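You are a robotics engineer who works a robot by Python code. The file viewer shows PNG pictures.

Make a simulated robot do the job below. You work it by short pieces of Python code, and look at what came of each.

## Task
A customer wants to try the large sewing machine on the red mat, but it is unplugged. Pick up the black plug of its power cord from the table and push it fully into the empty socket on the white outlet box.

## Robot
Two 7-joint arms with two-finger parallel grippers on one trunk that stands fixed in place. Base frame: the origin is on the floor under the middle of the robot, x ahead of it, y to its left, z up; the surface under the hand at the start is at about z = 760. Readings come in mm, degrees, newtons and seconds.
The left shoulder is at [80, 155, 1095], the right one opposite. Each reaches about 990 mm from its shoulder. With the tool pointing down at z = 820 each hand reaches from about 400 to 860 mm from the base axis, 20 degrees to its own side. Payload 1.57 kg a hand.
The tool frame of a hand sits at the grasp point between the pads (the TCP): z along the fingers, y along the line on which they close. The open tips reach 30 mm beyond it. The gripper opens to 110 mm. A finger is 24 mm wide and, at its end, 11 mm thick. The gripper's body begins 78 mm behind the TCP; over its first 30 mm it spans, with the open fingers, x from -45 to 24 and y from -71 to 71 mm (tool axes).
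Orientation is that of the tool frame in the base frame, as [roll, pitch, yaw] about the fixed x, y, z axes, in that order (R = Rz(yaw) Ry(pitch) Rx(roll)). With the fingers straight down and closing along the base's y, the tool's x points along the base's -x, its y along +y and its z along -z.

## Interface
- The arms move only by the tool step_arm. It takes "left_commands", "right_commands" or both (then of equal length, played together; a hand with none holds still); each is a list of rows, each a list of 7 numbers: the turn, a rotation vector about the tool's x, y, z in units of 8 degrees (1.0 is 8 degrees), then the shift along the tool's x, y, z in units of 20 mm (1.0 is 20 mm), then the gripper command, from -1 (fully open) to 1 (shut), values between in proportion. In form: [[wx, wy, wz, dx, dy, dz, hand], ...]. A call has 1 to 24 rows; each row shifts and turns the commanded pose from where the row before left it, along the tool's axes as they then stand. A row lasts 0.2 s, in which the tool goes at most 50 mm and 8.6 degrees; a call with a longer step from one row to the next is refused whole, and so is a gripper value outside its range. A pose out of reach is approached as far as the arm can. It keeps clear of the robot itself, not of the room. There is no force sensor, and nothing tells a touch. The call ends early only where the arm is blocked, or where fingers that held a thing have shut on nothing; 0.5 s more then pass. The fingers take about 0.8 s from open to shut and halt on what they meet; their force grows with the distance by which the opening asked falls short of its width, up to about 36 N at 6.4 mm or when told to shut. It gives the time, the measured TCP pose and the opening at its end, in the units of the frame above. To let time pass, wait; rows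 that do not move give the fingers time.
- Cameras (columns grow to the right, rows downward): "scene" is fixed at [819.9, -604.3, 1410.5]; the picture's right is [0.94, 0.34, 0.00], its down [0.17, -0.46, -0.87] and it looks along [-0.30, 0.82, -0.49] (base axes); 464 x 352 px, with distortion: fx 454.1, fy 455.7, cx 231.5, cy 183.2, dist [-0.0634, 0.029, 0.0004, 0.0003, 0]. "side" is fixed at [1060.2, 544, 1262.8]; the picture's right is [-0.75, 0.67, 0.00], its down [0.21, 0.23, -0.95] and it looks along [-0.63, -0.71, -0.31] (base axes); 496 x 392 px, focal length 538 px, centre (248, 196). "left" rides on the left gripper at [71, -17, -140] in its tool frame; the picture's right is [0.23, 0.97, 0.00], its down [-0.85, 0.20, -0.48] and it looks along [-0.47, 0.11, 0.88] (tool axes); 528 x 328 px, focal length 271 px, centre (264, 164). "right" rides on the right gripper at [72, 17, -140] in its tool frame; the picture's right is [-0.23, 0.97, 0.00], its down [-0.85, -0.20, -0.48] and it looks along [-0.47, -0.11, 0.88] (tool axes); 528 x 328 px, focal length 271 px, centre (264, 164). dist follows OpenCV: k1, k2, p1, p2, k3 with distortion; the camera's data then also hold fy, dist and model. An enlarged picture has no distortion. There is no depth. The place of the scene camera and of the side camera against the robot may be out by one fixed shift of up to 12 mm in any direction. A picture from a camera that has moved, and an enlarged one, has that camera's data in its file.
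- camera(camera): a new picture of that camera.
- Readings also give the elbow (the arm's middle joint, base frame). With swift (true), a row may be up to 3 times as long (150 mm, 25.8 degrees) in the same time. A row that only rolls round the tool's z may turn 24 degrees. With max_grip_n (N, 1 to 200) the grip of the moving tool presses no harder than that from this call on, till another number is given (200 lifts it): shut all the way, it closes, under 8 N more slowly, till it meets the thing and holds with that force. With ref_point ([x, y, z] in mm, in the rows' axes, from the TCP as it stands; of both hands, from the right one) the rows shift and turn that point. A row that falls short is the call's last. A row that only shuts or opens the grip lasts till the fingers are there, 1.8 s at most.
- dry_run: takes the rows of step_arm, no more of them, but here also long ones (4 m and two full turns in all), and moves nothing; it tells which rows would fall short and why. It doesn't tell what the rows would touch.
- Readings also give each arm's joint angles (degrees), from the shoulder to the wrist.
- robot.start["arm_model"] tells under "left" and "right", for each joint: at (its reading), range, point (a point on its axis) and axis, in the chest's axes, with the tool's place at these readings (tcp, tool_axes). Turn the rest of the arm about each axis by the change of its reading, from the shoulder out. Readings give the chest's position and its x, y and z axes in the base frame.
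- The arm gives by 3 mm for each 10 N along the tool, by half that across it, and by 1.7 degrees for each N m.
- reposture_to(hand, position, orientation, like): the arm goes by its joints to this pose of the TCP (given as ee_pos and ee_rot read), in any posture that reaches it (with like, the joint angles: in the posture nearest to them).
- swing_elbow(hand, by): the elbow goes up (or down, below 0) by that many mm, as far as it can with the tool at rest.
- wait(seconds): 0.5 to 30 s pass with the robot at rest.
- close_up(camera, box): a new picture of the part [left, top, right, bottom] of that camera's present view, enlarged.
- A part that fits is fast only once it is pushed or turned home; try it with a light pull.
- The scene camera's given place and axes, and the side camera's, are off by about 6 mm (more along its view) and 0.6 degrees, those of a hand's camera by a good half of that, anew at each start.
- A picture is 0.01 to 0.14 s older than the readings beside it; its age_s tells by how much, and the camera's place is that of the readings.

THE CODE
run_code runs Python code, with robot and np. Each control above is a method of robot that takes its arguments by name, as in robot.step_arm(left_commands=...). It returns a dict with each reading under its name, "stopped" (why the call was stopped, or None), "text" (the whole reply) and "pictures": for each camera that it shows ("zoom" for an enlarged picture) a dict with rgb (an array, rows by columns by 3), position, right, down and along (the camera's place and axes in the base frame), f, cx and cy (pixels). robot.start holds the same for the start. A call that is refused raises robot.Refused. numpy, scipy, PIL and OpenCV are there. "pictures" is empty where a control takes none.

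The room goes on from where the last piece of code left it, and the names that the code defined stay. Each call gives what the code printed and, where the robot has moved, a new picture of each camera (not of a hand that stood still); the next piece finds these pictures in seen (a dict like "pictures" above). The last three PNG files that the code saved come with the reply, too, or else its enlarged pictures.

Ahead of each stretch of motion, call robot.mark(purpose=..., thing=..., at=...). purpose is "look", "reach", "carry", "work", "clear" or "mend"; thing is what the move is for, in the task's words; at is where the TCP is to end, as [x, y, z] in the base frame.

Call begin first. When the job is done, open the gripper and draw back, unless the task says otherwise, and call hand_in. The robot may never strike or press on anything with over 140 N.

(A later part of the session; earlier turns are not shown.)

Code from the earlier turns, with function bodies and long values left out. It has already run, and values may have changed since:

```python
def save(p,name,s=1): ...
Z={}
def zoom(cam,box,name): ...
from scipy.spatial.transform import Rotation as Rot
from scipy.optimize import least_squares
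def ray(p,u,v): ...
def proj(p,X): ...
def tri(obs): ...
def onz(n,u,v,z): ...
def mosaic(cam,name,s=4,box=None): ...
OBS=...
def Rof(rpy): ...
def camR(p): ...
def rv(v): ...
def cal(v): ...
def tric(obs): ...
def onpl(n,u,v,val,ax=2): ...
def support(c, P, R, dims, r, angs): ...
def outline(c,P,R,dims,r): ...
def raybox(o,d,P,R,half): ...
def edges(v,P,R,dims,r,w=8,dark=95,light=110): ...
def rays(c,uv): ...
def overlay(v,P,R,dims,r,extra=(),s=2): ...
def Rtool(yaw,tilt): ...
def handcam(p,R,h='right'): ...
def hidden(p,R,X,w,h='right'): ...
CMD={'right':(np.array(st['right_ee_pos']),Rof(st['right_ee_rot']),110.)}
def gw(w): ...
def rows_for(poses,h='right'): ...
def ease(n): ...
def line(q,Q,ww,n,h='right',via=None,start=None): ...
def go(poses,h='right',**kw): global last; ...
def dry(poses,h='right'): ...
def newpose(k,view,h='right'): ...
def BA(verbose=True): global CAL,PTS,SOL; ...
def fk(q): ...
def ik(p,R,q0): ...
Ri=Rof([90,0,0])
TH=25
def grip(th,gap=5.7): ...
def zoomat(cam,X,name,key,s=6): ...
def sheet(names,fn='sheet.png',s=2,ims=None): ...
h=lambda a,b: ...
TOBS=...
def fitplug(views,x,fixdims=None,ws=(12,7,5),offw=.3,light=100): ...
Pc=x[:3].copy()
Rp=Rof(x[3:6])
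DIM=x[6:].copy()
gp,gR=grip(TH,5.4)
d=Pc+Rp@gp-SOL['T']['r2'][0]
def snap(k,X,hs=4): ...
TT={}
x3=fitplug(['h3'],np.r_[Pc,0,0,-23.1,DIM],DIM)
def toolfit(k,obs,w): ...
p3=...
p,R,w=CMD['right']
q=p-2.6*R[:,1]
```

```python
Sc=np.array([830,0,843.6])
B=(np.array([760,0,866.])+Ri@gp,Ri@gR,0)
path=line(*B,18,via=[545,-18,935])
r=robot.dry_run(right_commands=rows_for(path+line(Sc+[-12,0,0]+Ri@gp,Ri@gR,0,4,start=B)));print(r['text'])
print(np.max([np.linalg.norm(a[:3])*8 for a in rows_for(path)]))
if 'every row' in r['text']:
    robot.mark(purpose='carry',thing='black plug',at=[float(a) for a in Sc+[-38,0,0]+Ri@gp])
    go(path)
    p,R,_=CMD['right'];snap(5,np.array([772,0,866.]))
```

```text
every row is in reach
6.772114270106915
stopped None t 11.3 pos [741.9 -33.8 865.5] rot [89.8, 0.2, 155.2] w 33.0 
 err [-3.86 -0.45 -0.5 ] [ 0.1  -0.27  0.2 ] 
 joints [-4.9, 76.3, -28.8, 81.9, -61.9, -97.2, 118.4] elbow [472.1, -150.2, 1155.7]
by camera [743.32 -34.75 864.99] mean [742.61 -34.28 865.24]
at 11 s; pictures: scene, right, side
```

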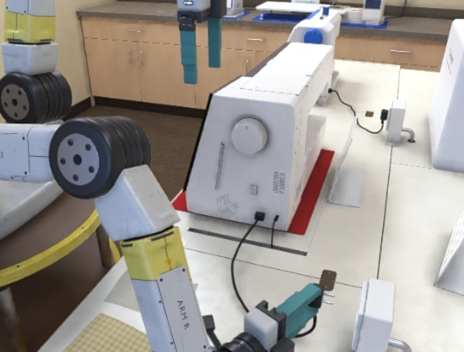

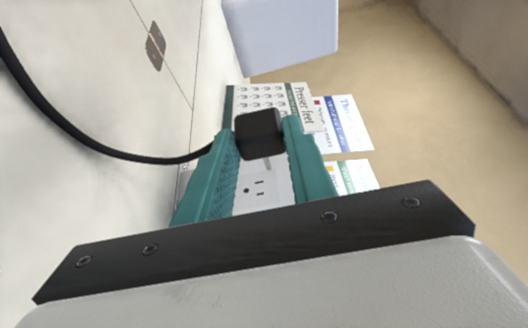

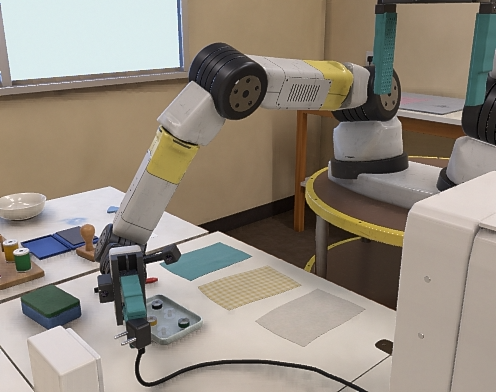

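View /workdir/runs/start0/sheet.png

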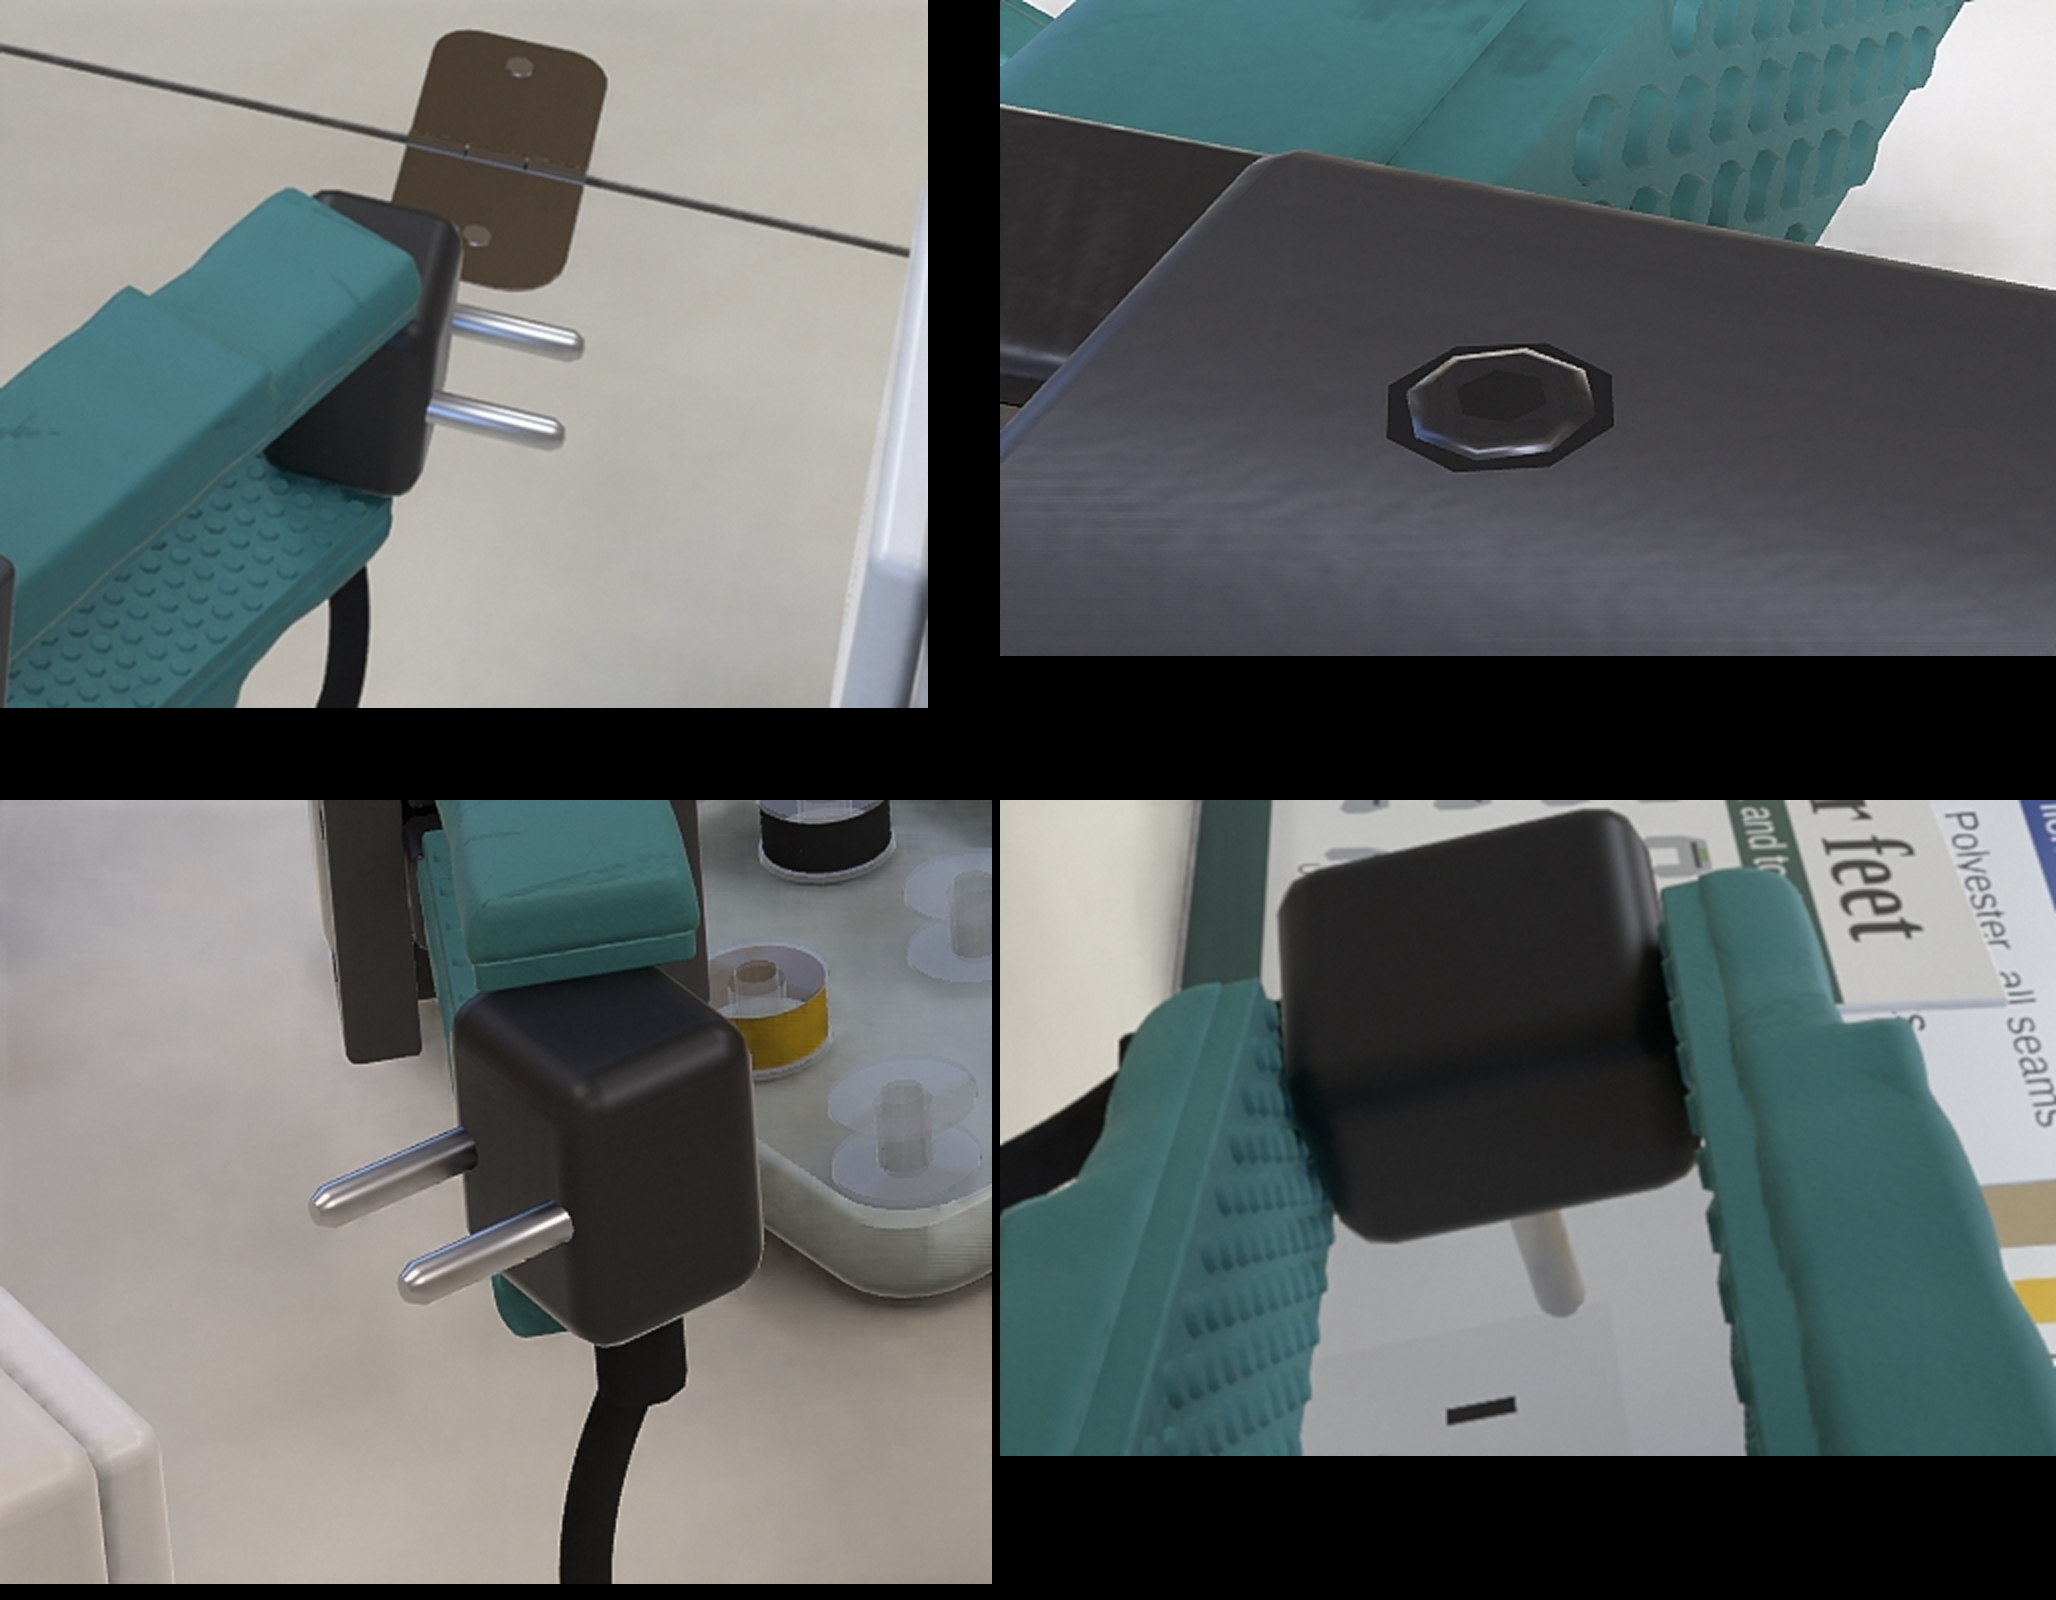

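```python
mosaic('right','R5',s=5,box=[110,0,400,230]);newpose('r5','R5')
```

```text
at 11 s; pictures: R5.png
```

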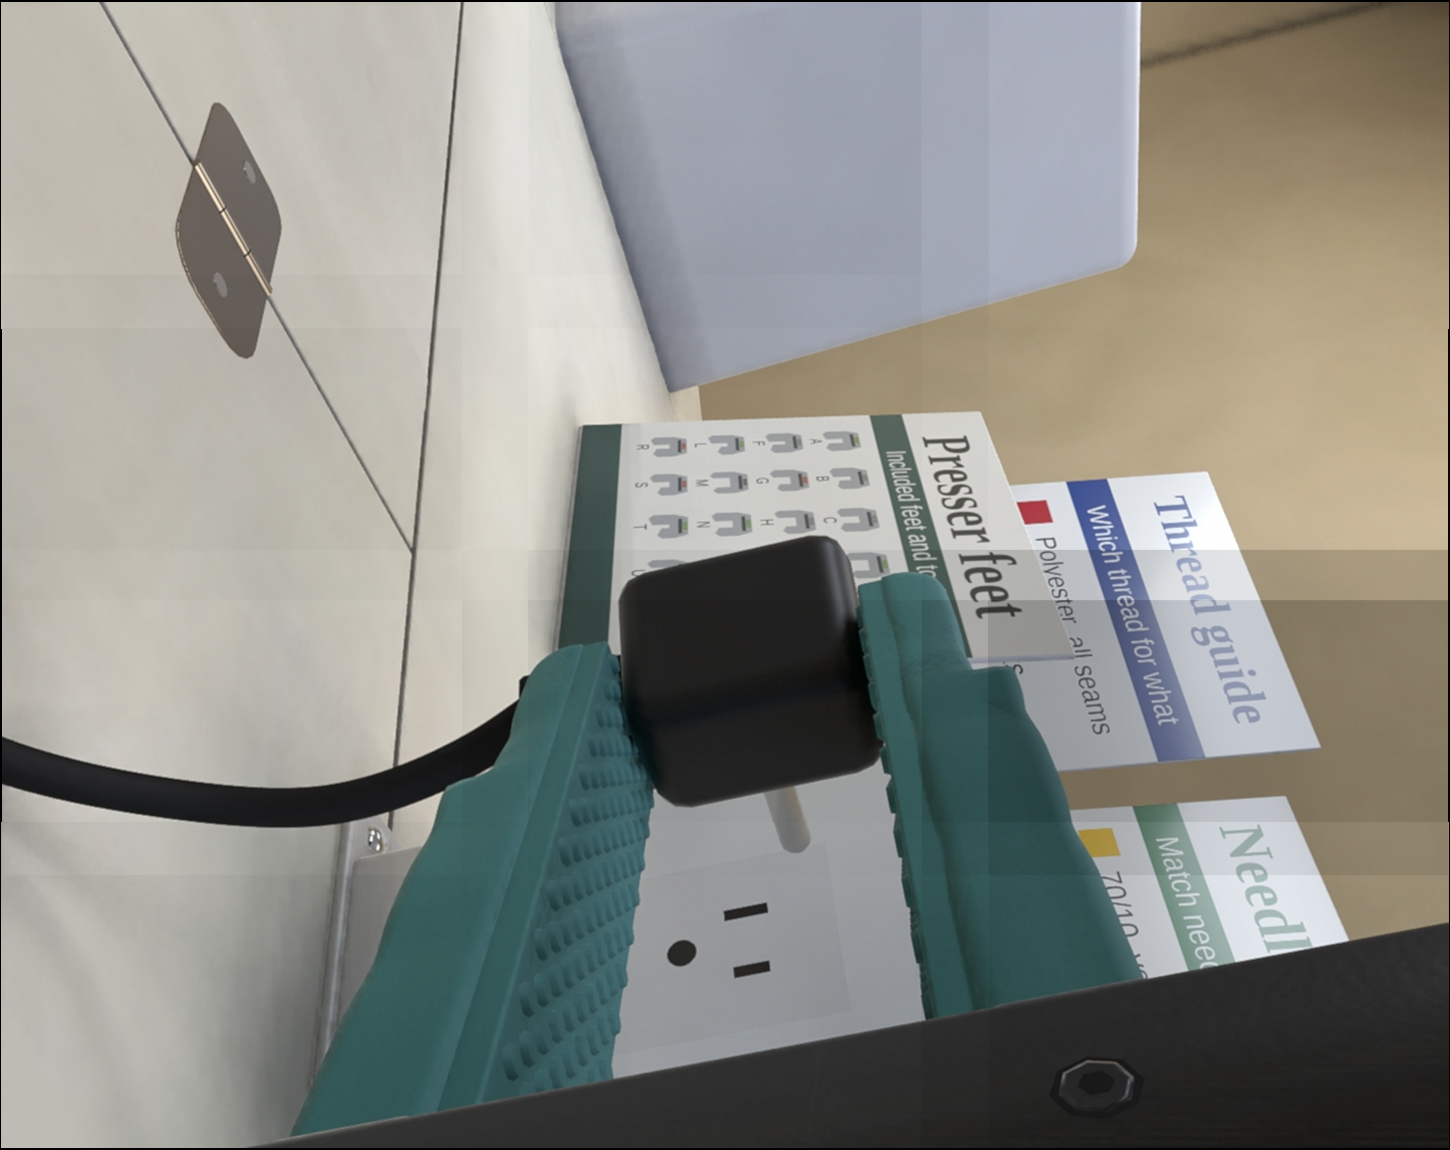

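```python
def blob(v,u,vv,r=30):
    g=np.asarray(Z[v]['rgb']).astype(float).mean(2);u,vv=int(u),int(vv)
    from scipy.ndimage import label
    sub=g[vv-r:vv+r+1,u-r:u+r+1];th=(g[vv,u]+np.median(sub))/2;L,_=label(sub<th);ys,xs=np.nonzero(L==L[r,r]);return (v,xs.mean()+u-r,ys.mean()+vv-r)
for n,uv in dict(H2a=(221,284),H2b=(250,172),X1=(413,551)).items(): OBS[n].append(('R5',*uv))
OBS['H2a'].append(('s5',*h(477,235)));OBS['H2b'].append(('s5',*h(520,67)))
OBS['gnd']=[blob('r1_sock',243,156),blob('R5',682,953)]
OBS['sl-']=[blob('r1_sock',242,196),blob('R5',752,969)]
OBS['sl+']=[blob('r1_sock',289,173),blob('R5',746,911)]
OBS['f3']=[('r1_sock',368,191),('R5',827,842)];OBS['f4']=[('r1_sock',224,257),('R5',852,1004)]
OBS['sc2']=[('R1',1737,406),('R5',376,838)]
OBS['t5-']=[('s5',*h(564,436)),('d5',*h(316,410)),('h5',*h(564,503))]
OBS['t5+']=[('s5',*h(583,347)),('d5',*h(405,487))]
TOBS+=[('r5','tip',-1,1,'d5',*h(479,190)),('r5','tip',1,1,'d5',*h(693,157))]
BA()
for n in ['gnd','sl-','sl+','f3','f4','sc1','sc2','t5-','t5+','X1','H1a','H2a','K1','K2']: print(n,PTS[n],SOL['sd'][n])
xs=np.mean([PTS[n][0] for n in ('gnd','sl-','sl+')])
F=np.array([onpl('r1_sock',*uv,xs,0) for uv in [(157,160),(287,94),(368,191),(224,257)]]);print(F,F.mean(0))
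for o in ([('s_box',146,74),('d_box',410,233)],[('s_box',128,199),('d_box',270,103)],[('s_box',102,337),('r_box',274,171)]): print(tric(o))
x5=fitplug(['s5','d5','h5'],np.r_[(PTS['t5-']+PTS['t5+'])/2-[30.7,0,0],90,0,0,DIM],DIM,light=90)
p,R=SOL['T']['r5'];R5=Rof(x5[3:6]);print(p,'in tool',R.T@(x5[:3]-p),'turn',np.degrees(Rot.from_matrix(R5@Ri.T).as_rotvec()),np.degrees(Rot.from_matrix(R@(Ri@gR).T).as_rotvec()))
ex=[[[12,0,z],[31,0,z]] for z in(-9.5,9.5)]
sheet(None,ims=[overlay(v,x5[:3],R5,DIM[:3],DIM[3],ex) for v in ('s5','h5','d5')])
```

```text
cost 64.98560450273936 407 167
scene [-1.35 -1.29  2.82  0.18  0.16 -0.22] +- [3.21 3.4  3.28 0.08 0.09 0.09]
side [ 0.95  4.39 -1.19  0.28 -0.38 -0.18] +- [3.19 3.45 3.27 0.07 0.1  0.08]
Xleft [ 2.57 -4.26 -8.32  0.03  0.07  0.2 ] +- [0.4  0.31 0.6  0.07 0.11 0.08]
Xright [ 0.52  1.94 -3.25 -0.14 -0.31 -0.03] +- [0.37 0.27 0.57 0.06 0.09 0.06]
r0 [-0.3  -0.57  0.15  0.01 -0.04 -0.01] +- [0.45 0.48 0.42 0.05 0.06 0.05]
l0 [-0.57 -0.06 -0.07  0.   -0.01 -0.  ] +- [0.56 0.51 0.49 0.06 0.07 0.06]
r1 [ 0.73 -1.22 -0.25  0.02  0.04  0.06] +- [0.41 0.43 0.37 0.05 0.06 0.05]
r2 [ 0.13  0.04 -1.33 -0.   -0.05  0.01] +- [0.43 0.42 0.51 0.06 0.06 0.05]
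r5 [ 0.7  -0.71 -0.23 -0.04  0.02  0.02] +- [0.5  0.5  0.48 0.06 0.07 0.07]
shift [-0.56  4.17  2.24] +- [3.18 3.33 3.24]
geo [ 11.6   23.24  25.27  46.08 -87.8    1.01  29.59] +- [0.14 0.57 0.28 0.49 0.75 0.16 0.41]
zt [759.5] +- [0.69]
  big ('Y3', 'R1') [-2.37  0.33]
  big ('f4', 'r1_sock') [ 0.63 -2.73]
gnd [830.06   0.04 836.27] [0.99 0.62 0.61]
sl- [830.02  -6.32 849.25] [0.98 0.6  0.58]
sl+ [829.99   6.34 849.28] [0.95 0.61 0.59]
f3 [829.73  18.23 866.67] [0.9  0.6  0.57]
f4 [827.93 -18.82 866.92] [1.02 0.58 0.57]
sc1 [849.5  -57.15 760.5 ] [2.41 0.77 2.93]
sc2 [847.42  57.12 762.96] [1.24 0.88 0.87]
t5- [787.93 -10.8  865.35] [0.58 0.56 0.53]
t5+ [787.85   8.42 865.3 ] [0.59 0.61 0.59]
X1 [860.27 169.17 759.62] [1.04 0.83 0.81]
H1a [403.67 147.04 760.06] [0.75 0.62 0.87]
H2a [760.14 146.97 759.97] [0.66 0.64 0.69]
K1 [700.02 235.67 759.46] [0.81 0.85 0.79]
K2 [400.14 235.64 759.83] [0.81 0.83 0.86]
[[830.02 -18.5  823.07]
 [830.02  18.78 822.47]
 [830.02  18.28 866.46]
 [830.02 -19.17 866.13]] [830.02  -0.15 844.53]
(array([831.5 ,  40.48, 884.66]), array([0.1, 0.1]))
(array([832.03, -40.72, 885.29]), array([0.36, 0.36]))
(array([831.63, -41.15, 804.06]), array([0.04, 0.04]))
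fit [757.07  -1.79 865.26  90.26  -0.48   0.67  23.64  33.7   29.73   4.9 ] [ 0.09  1.1  -0.01 -1.09 -0.16 -0.24] 0.05723975024850869 [26, 40, 60]
[742.6  -34.51 865.27] in tool [ 0.57 -0.11 35.77] turn [ 0.26 -0.48  0.68] [ 0.06 -0.25  0.22]
at 11 s; pictures: none, as the robot has not moved
```

View /workdir/runs/start0/sheet.png

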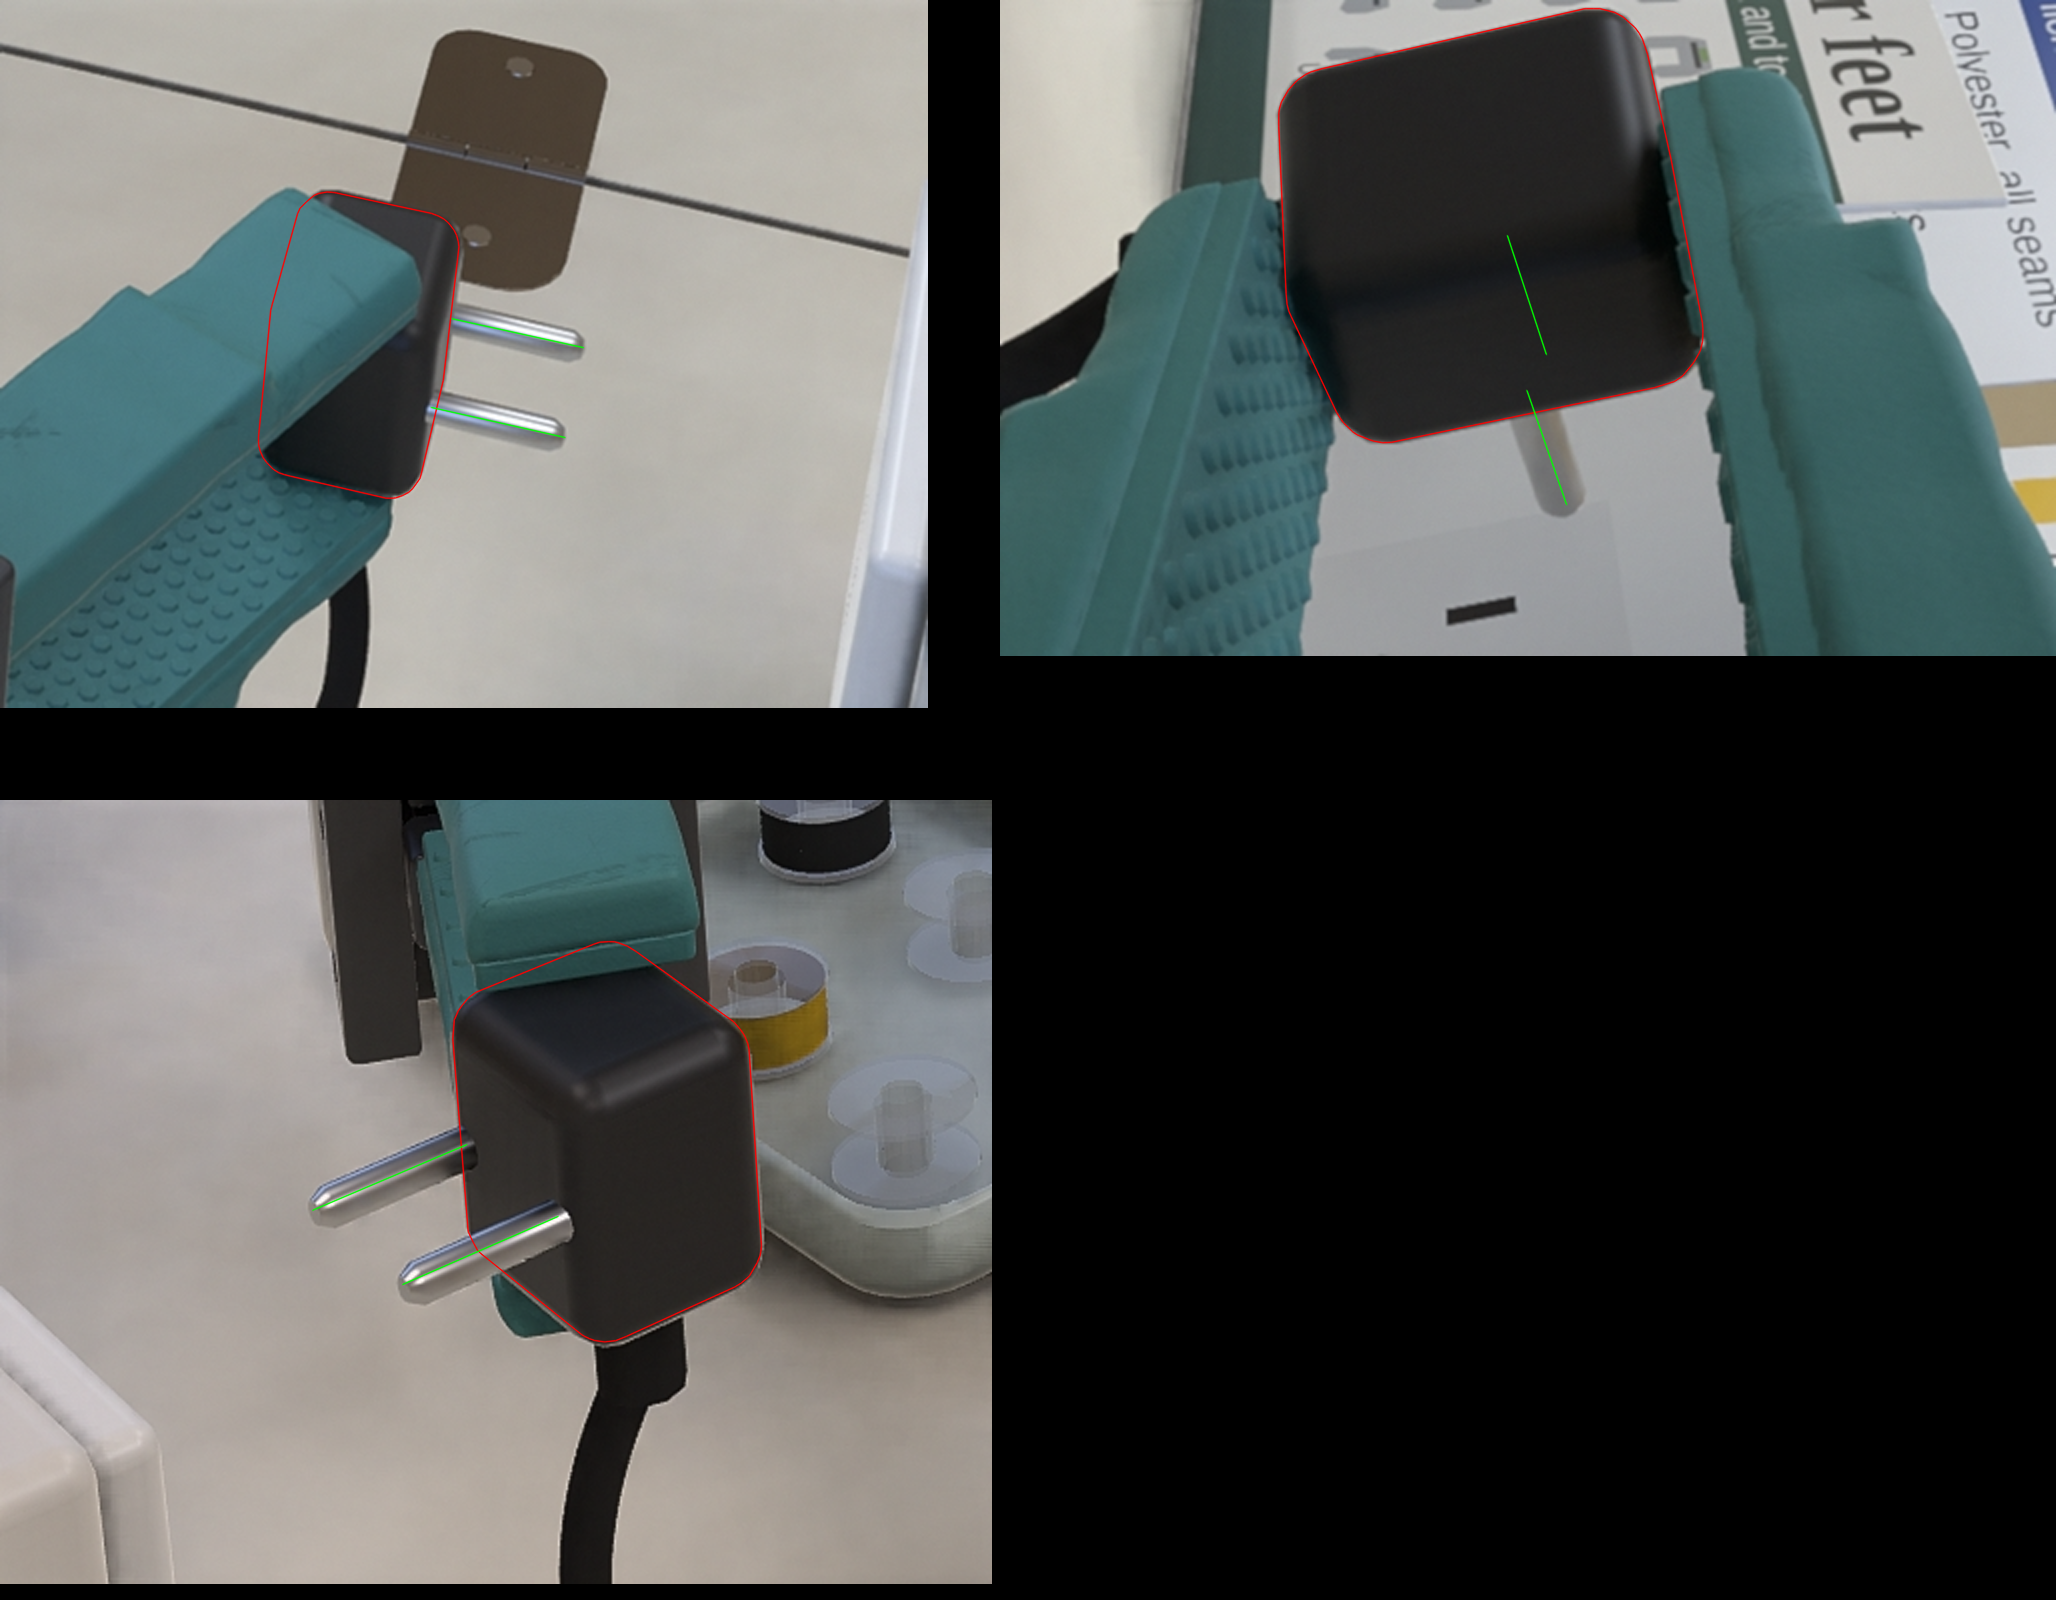

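```python
Sc=np.array([830.2,0,844.7])
tip=(PTS['t5-']+PTS['t5+'])/2
pt,Rt=SOL['T']['r5'];tipT=Rt.T@(tip-pt);PLT=(Rt.T@(x5[:3]-pt),Rt.T@R5)
dR=rv([-.15,.4,-.7])
goal=Sc+[-4.5,0,0]-dR@Rt@tipT
p,R,_=CMD['right'];q=p+goal-pt
go(line(q,dR@R,0,5,via=q-[18,0,0]))
snap(6,np.array([815,0,845.]))
```

```text
stopped None t 12.7 pos [780.3 -31.1 846.5] rot [90.4, -0.3, 154.3] w 33.0 
 err [-2.87  0.5   0.73] [-0.08  0.04  0.  ] 
 joints [-3.0, 80.8, -27.4, 71.4, -60.7, -92.4, 123.4] elbow [473.0, -154.7, 1121.5]
by camera [780.43 -33.68 845.44] mean [780.36 -32.39 845.97]
at 13 s; pictures: scene, right, side
```

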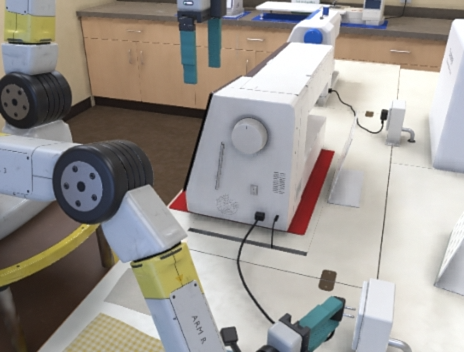

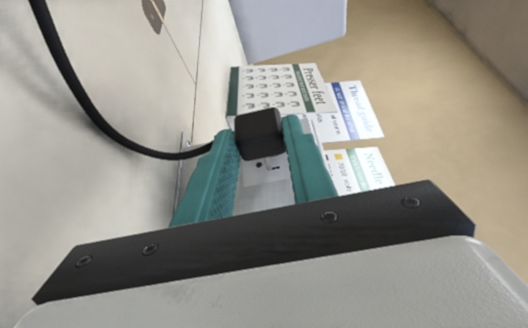

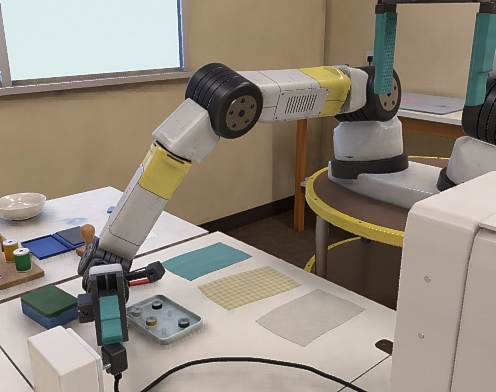

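View /workdir/runs/start0/sheet.png

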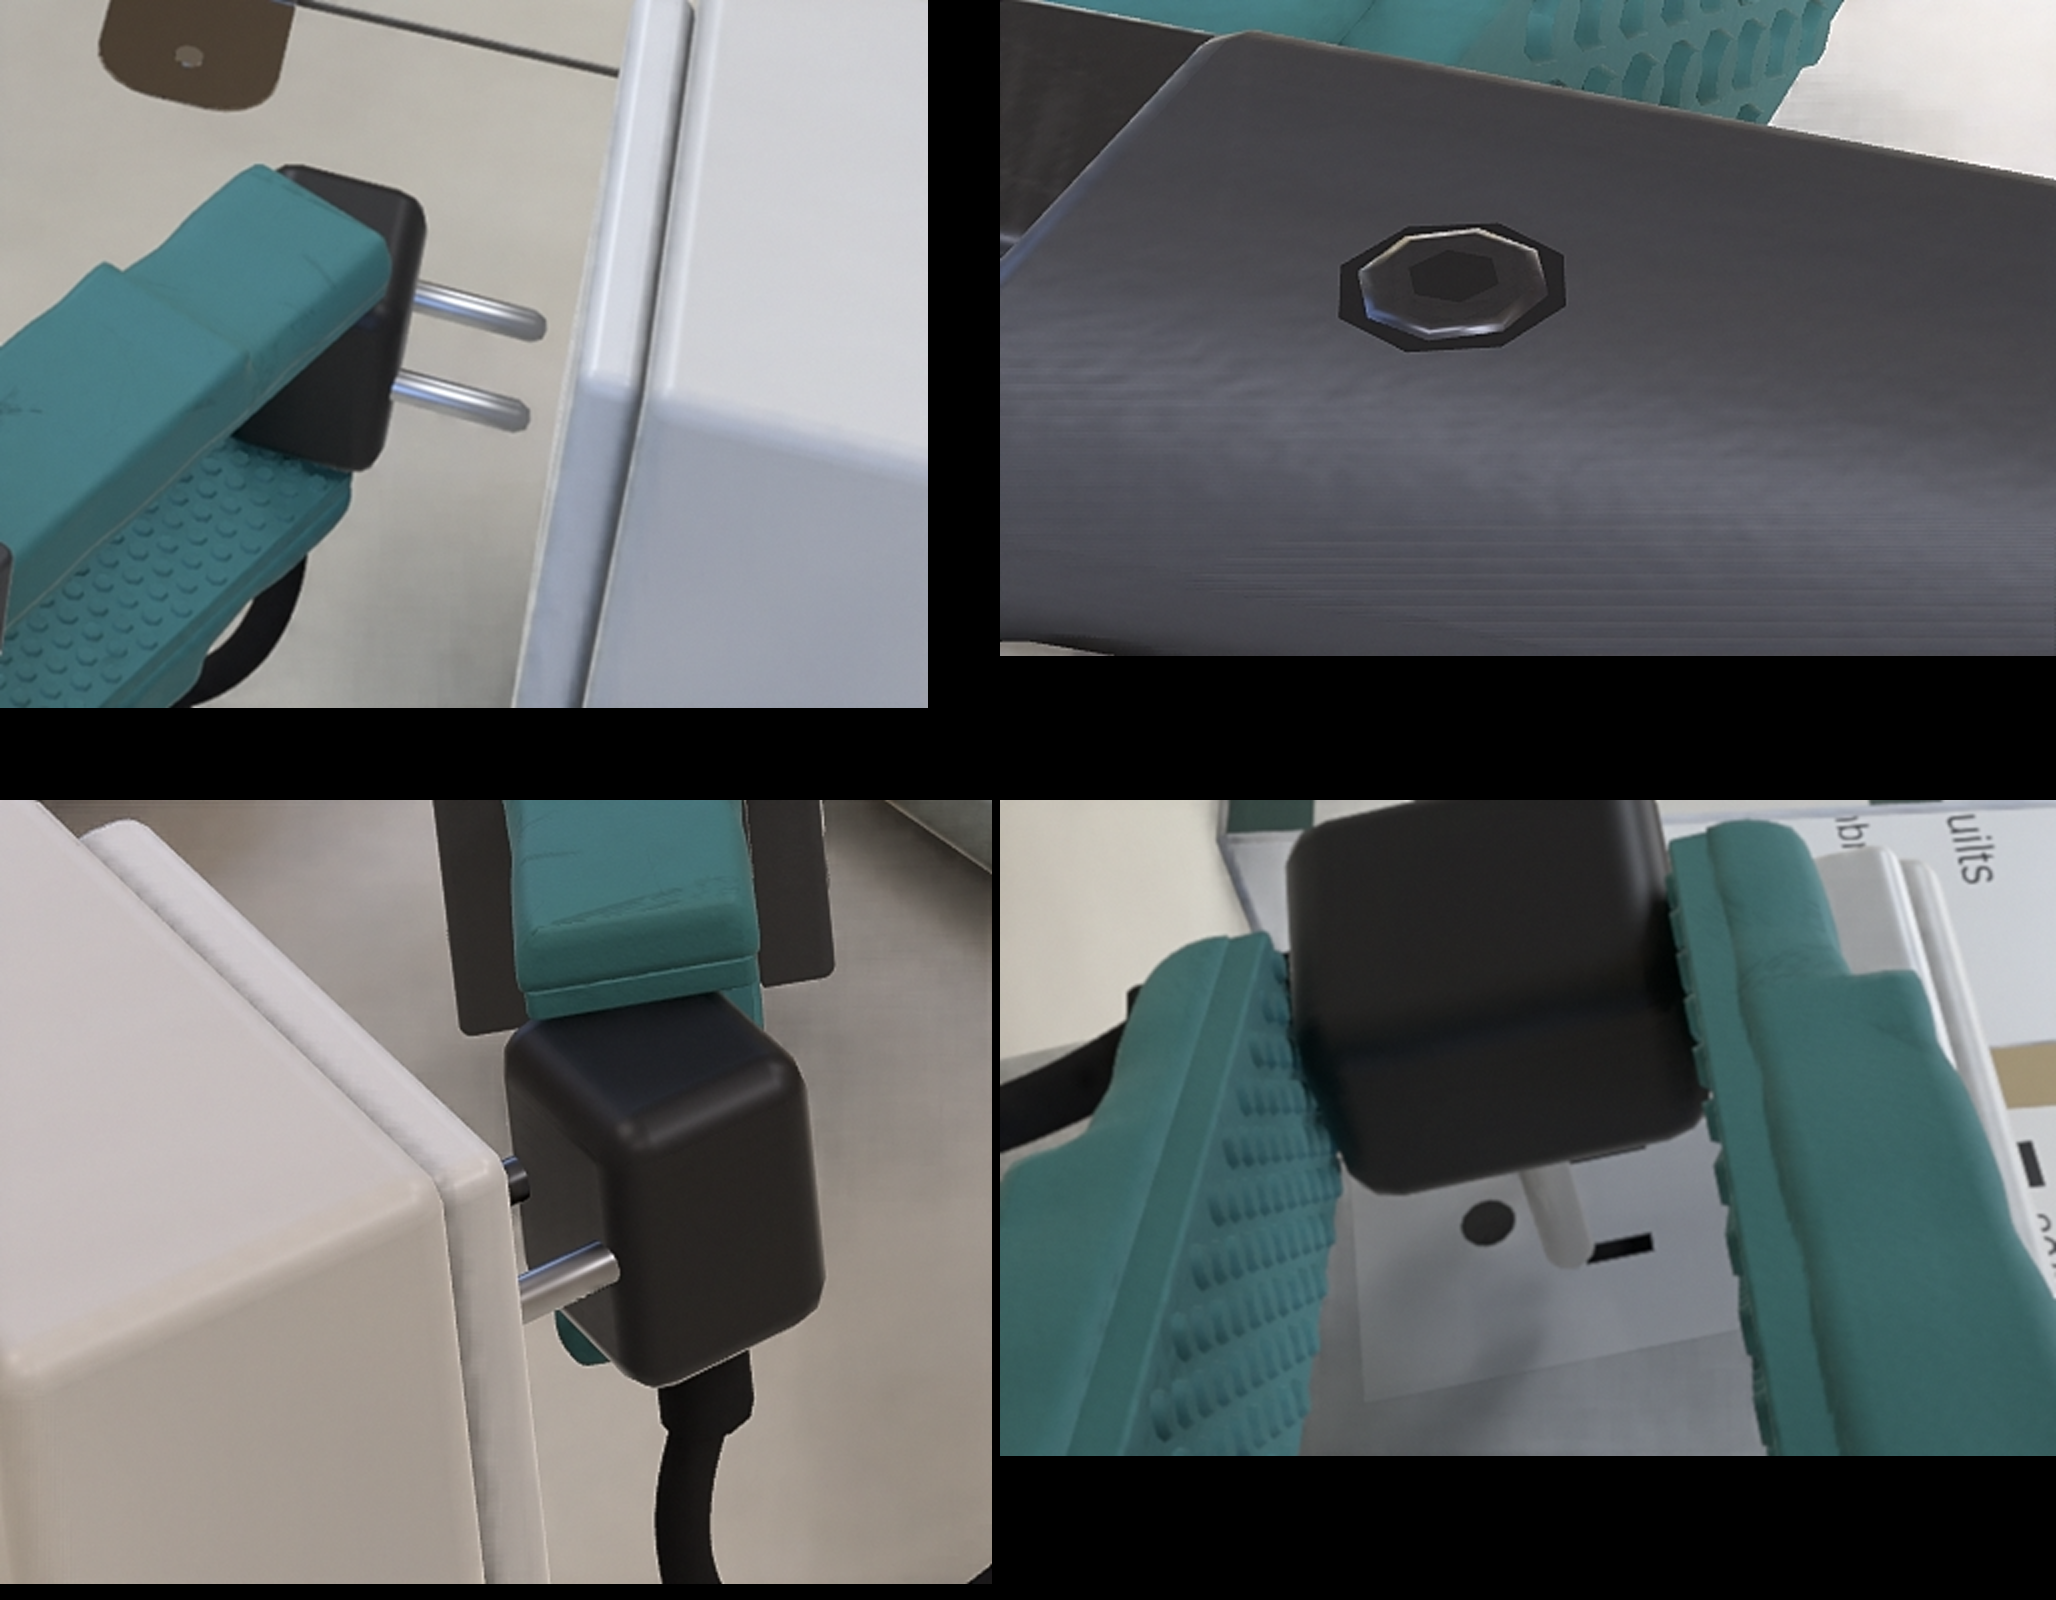

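```python
newpose('r6','h6')
OBS['gnd'].append(blob('h6',244,211,18))
OBS['t6-']=[('s6',*h(529,417)),('h6',*h(572,456))]
TOBS+=[('r6','tip',-1,1,'d6',*h(531,219)),('r6','tip',1,1,'d6',*h(755,183))]
OBS['f1']=[('r1_sock',157,160),('h6',*h(363,602))]
BA(False)
for n in ['gnd','sl-','sl+','f1','t6-']: print(n,PTS[n])
p,R=SOL['T']['r6'];print(p,'tip mid by tool',p+R@tipT)
x6=fitplug(['s6','d6','h6'],np.r_[p+R@PLT[0],90,0,0,DIM],DIM,light=90)
R6=Rof(x6[3:6]);print('tip mid by body',x6[:3]+R6@[31,0,0])
print('pins in scene',onpl('s6',*h(529,417),x6[2]),onpl('s6',*h(546,327),x6[2]))
for o in ([('s_box',146,74),('d_box',410,233)],[('s_box',128,199),('d_box',270,103)],[('s_box',102,337),('r_box',274,171)]): print(tric(o))
g=PTS['gnd'];pc=np.array([g[0]+4.1,g[1],g[2]+8.5])
sheet(None,ims=[overlay(v,pc,np.eye(3),[8,82,82],2.5) for v in ('s_box','r1_sock','d6','h6')])
```

```text
gnd [830.11  -0.11 836.35]
sl- [829.98  -6.43 849.31]
sl+ [829.95   6.24 849.33]
f1 [830.62 -18.3  822.2 ]
t6- [825.93  -9.3  845.12]
[780.34 -31.99 845.79] tip mid by tool [826.18   0.58 845.08]
fit [795.47   0.42 845.39  89.69   1.    -0.6   23.64  33.7   29.73   4.9 ] [ 0.62  0.04  0.46 -0.16 -0.04  0.11] 0.05554152403658108 [53, 55, 43]
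tip mid by body [826.47   0.09 844.86]
pins in scene [825.92  -9.53 845.39] [826.27   9.24 845.39]
(array([831.45,  40.3 , 884.74]), array([0.09, 0.09]))
(array([831.96, -40.88, 885.37]), array([0.35, 0.35]))
(array([831.58, -41.23, 804.1 ]), array([0.05, 0.05]))
at 13 s; pictures: none, as the robot has not moved
```

View /workdir/runs/start0/sheet.png

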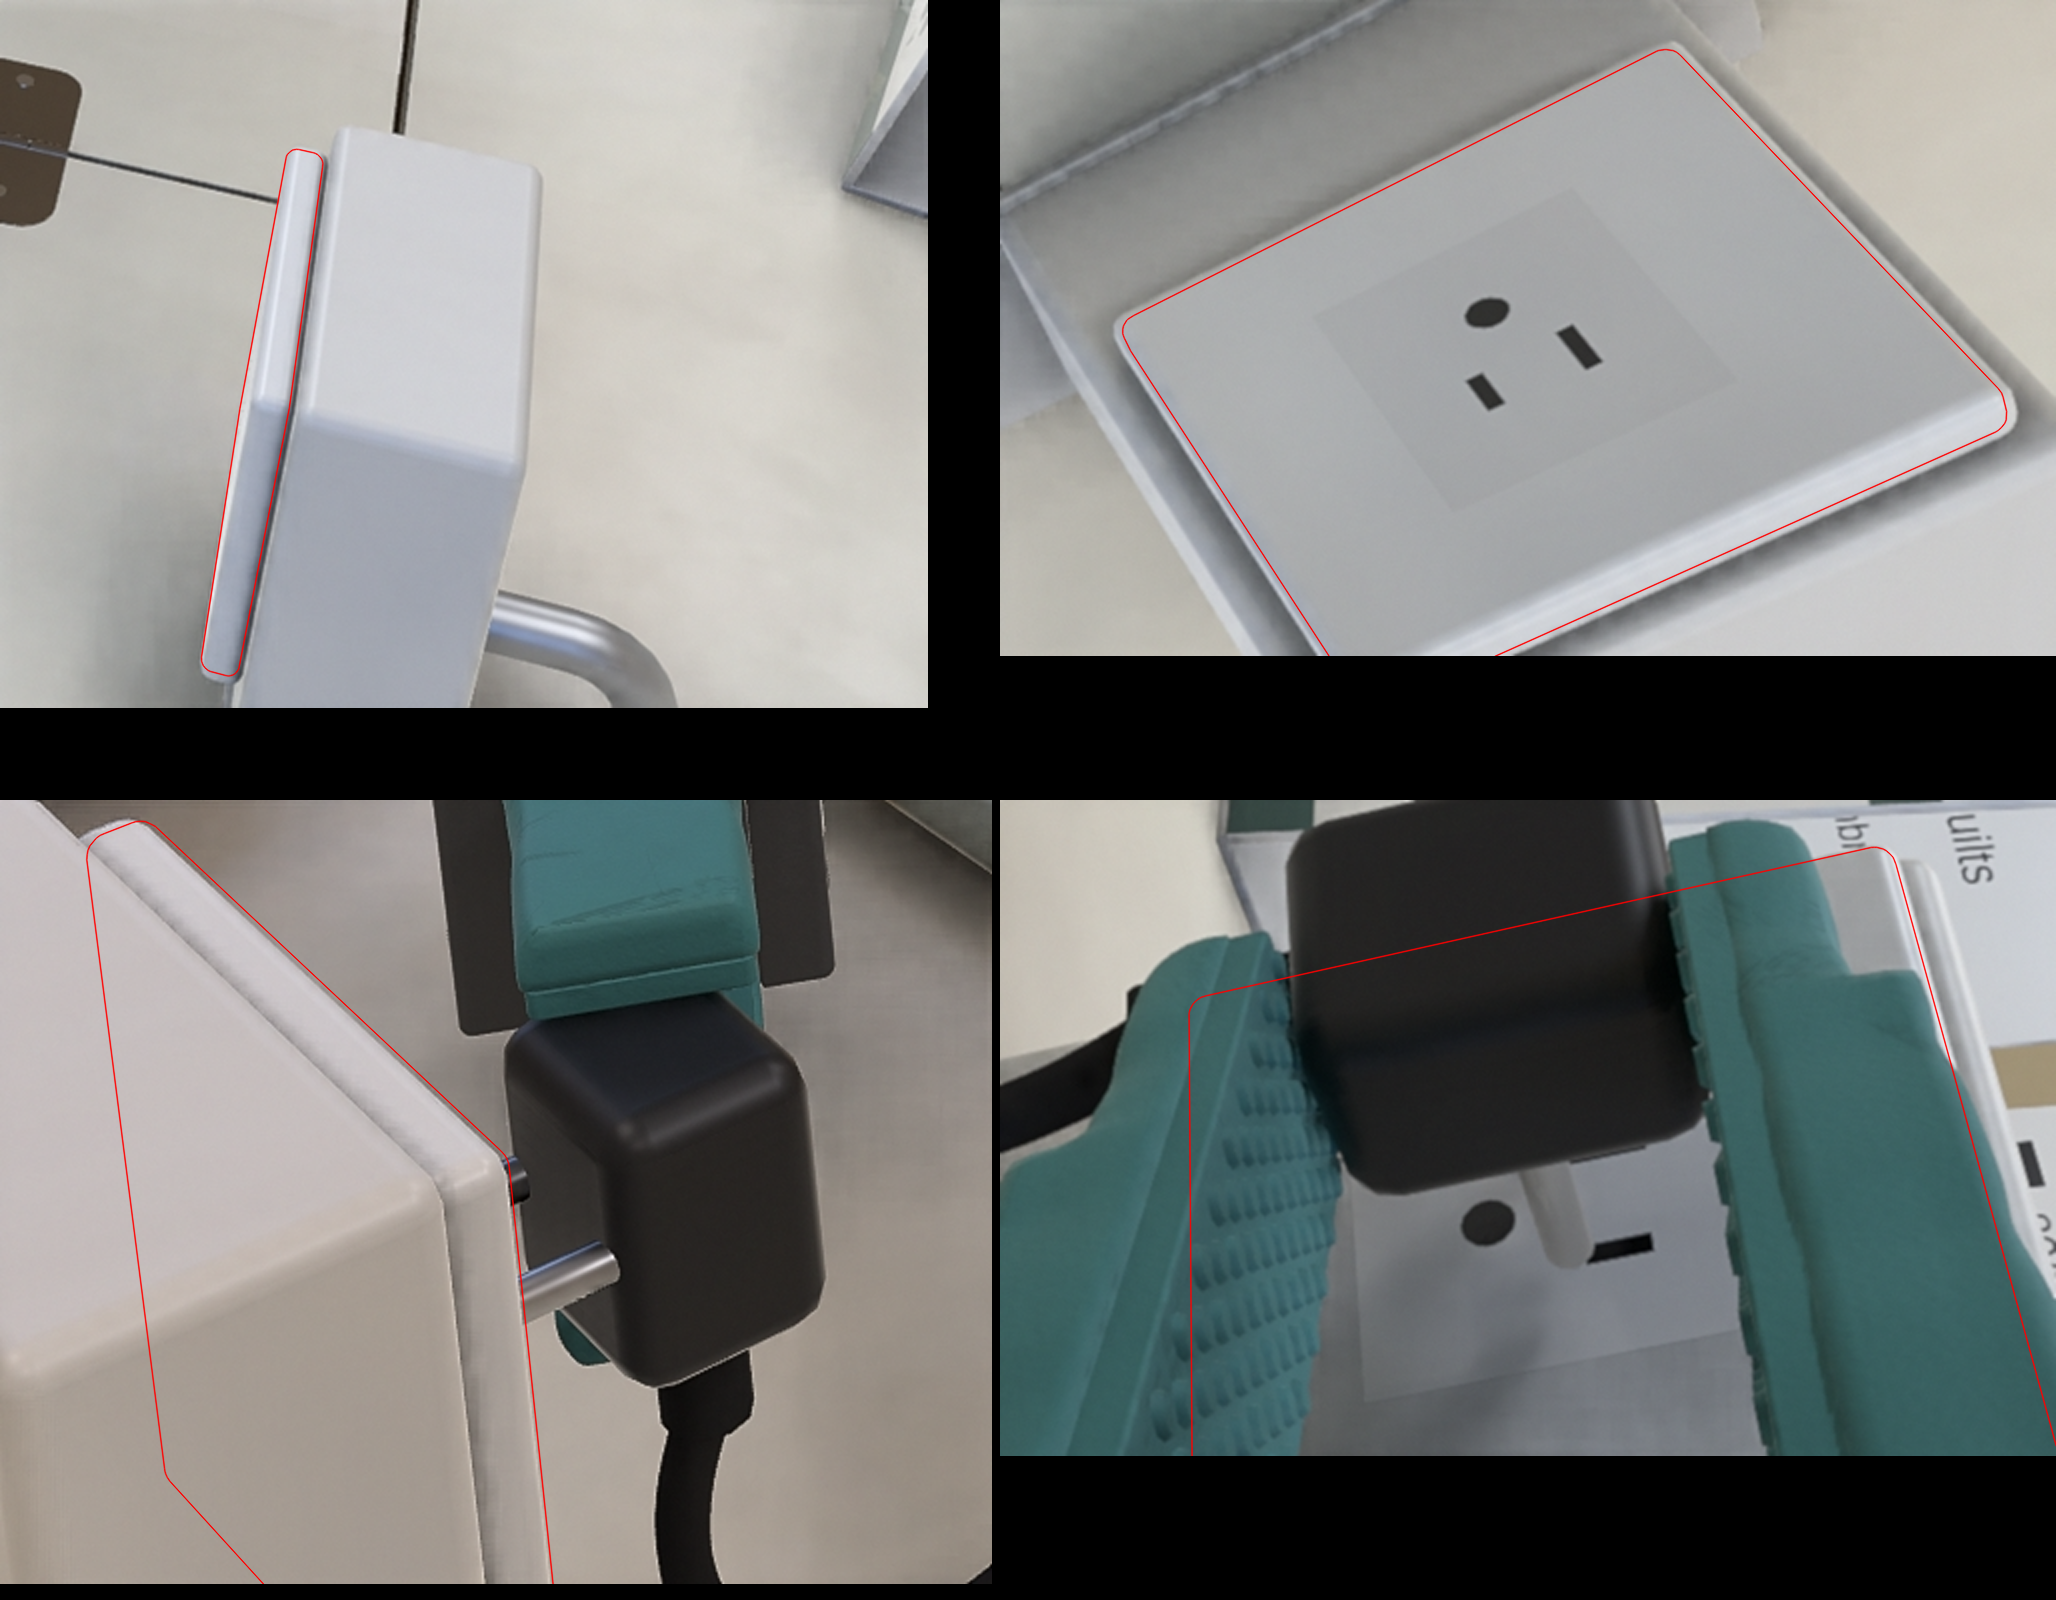

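```python
p,R,_=CMD['right']
robot.mark(purpose='work',thing='black plug into the empty socket',at=[804.0,-32.3,845.5])
go(line(p+[9,-.35,-.3],R,0,3))
snap(7,np.array([815,0,845.]))
x7=fitplug(['s7','d7'],np.r_[x6[:3]+[8,0,0],90,0,0,DIM],DIM,light=90)
```

```text
stopped None t 13.6 pos [788.7 -32.  846.6] rot [90.6, -0.5, 154.6] w 33.0 
 err [-3.47 -0.05  1.13] [-0.18  0.31  0.3 ] 
 joints [-2.3, 81.7, -27.3, 68.1, -61.1, -91.5, 125.5] elbow [471.6, -160.8, 1117.4]
by camera [789.88 -34.64 845.66] mean [789.29 -33.32 846.13]
fit [804.69   0.1  844.82  89.89   0.74  -1.17  23.64  33.7   29.73   4.9 ] [ 0.3   0.1   0.19 -0.05] 0.0635215880668687 [53, 40]
at 14 s; pictures: scene, right, side
```

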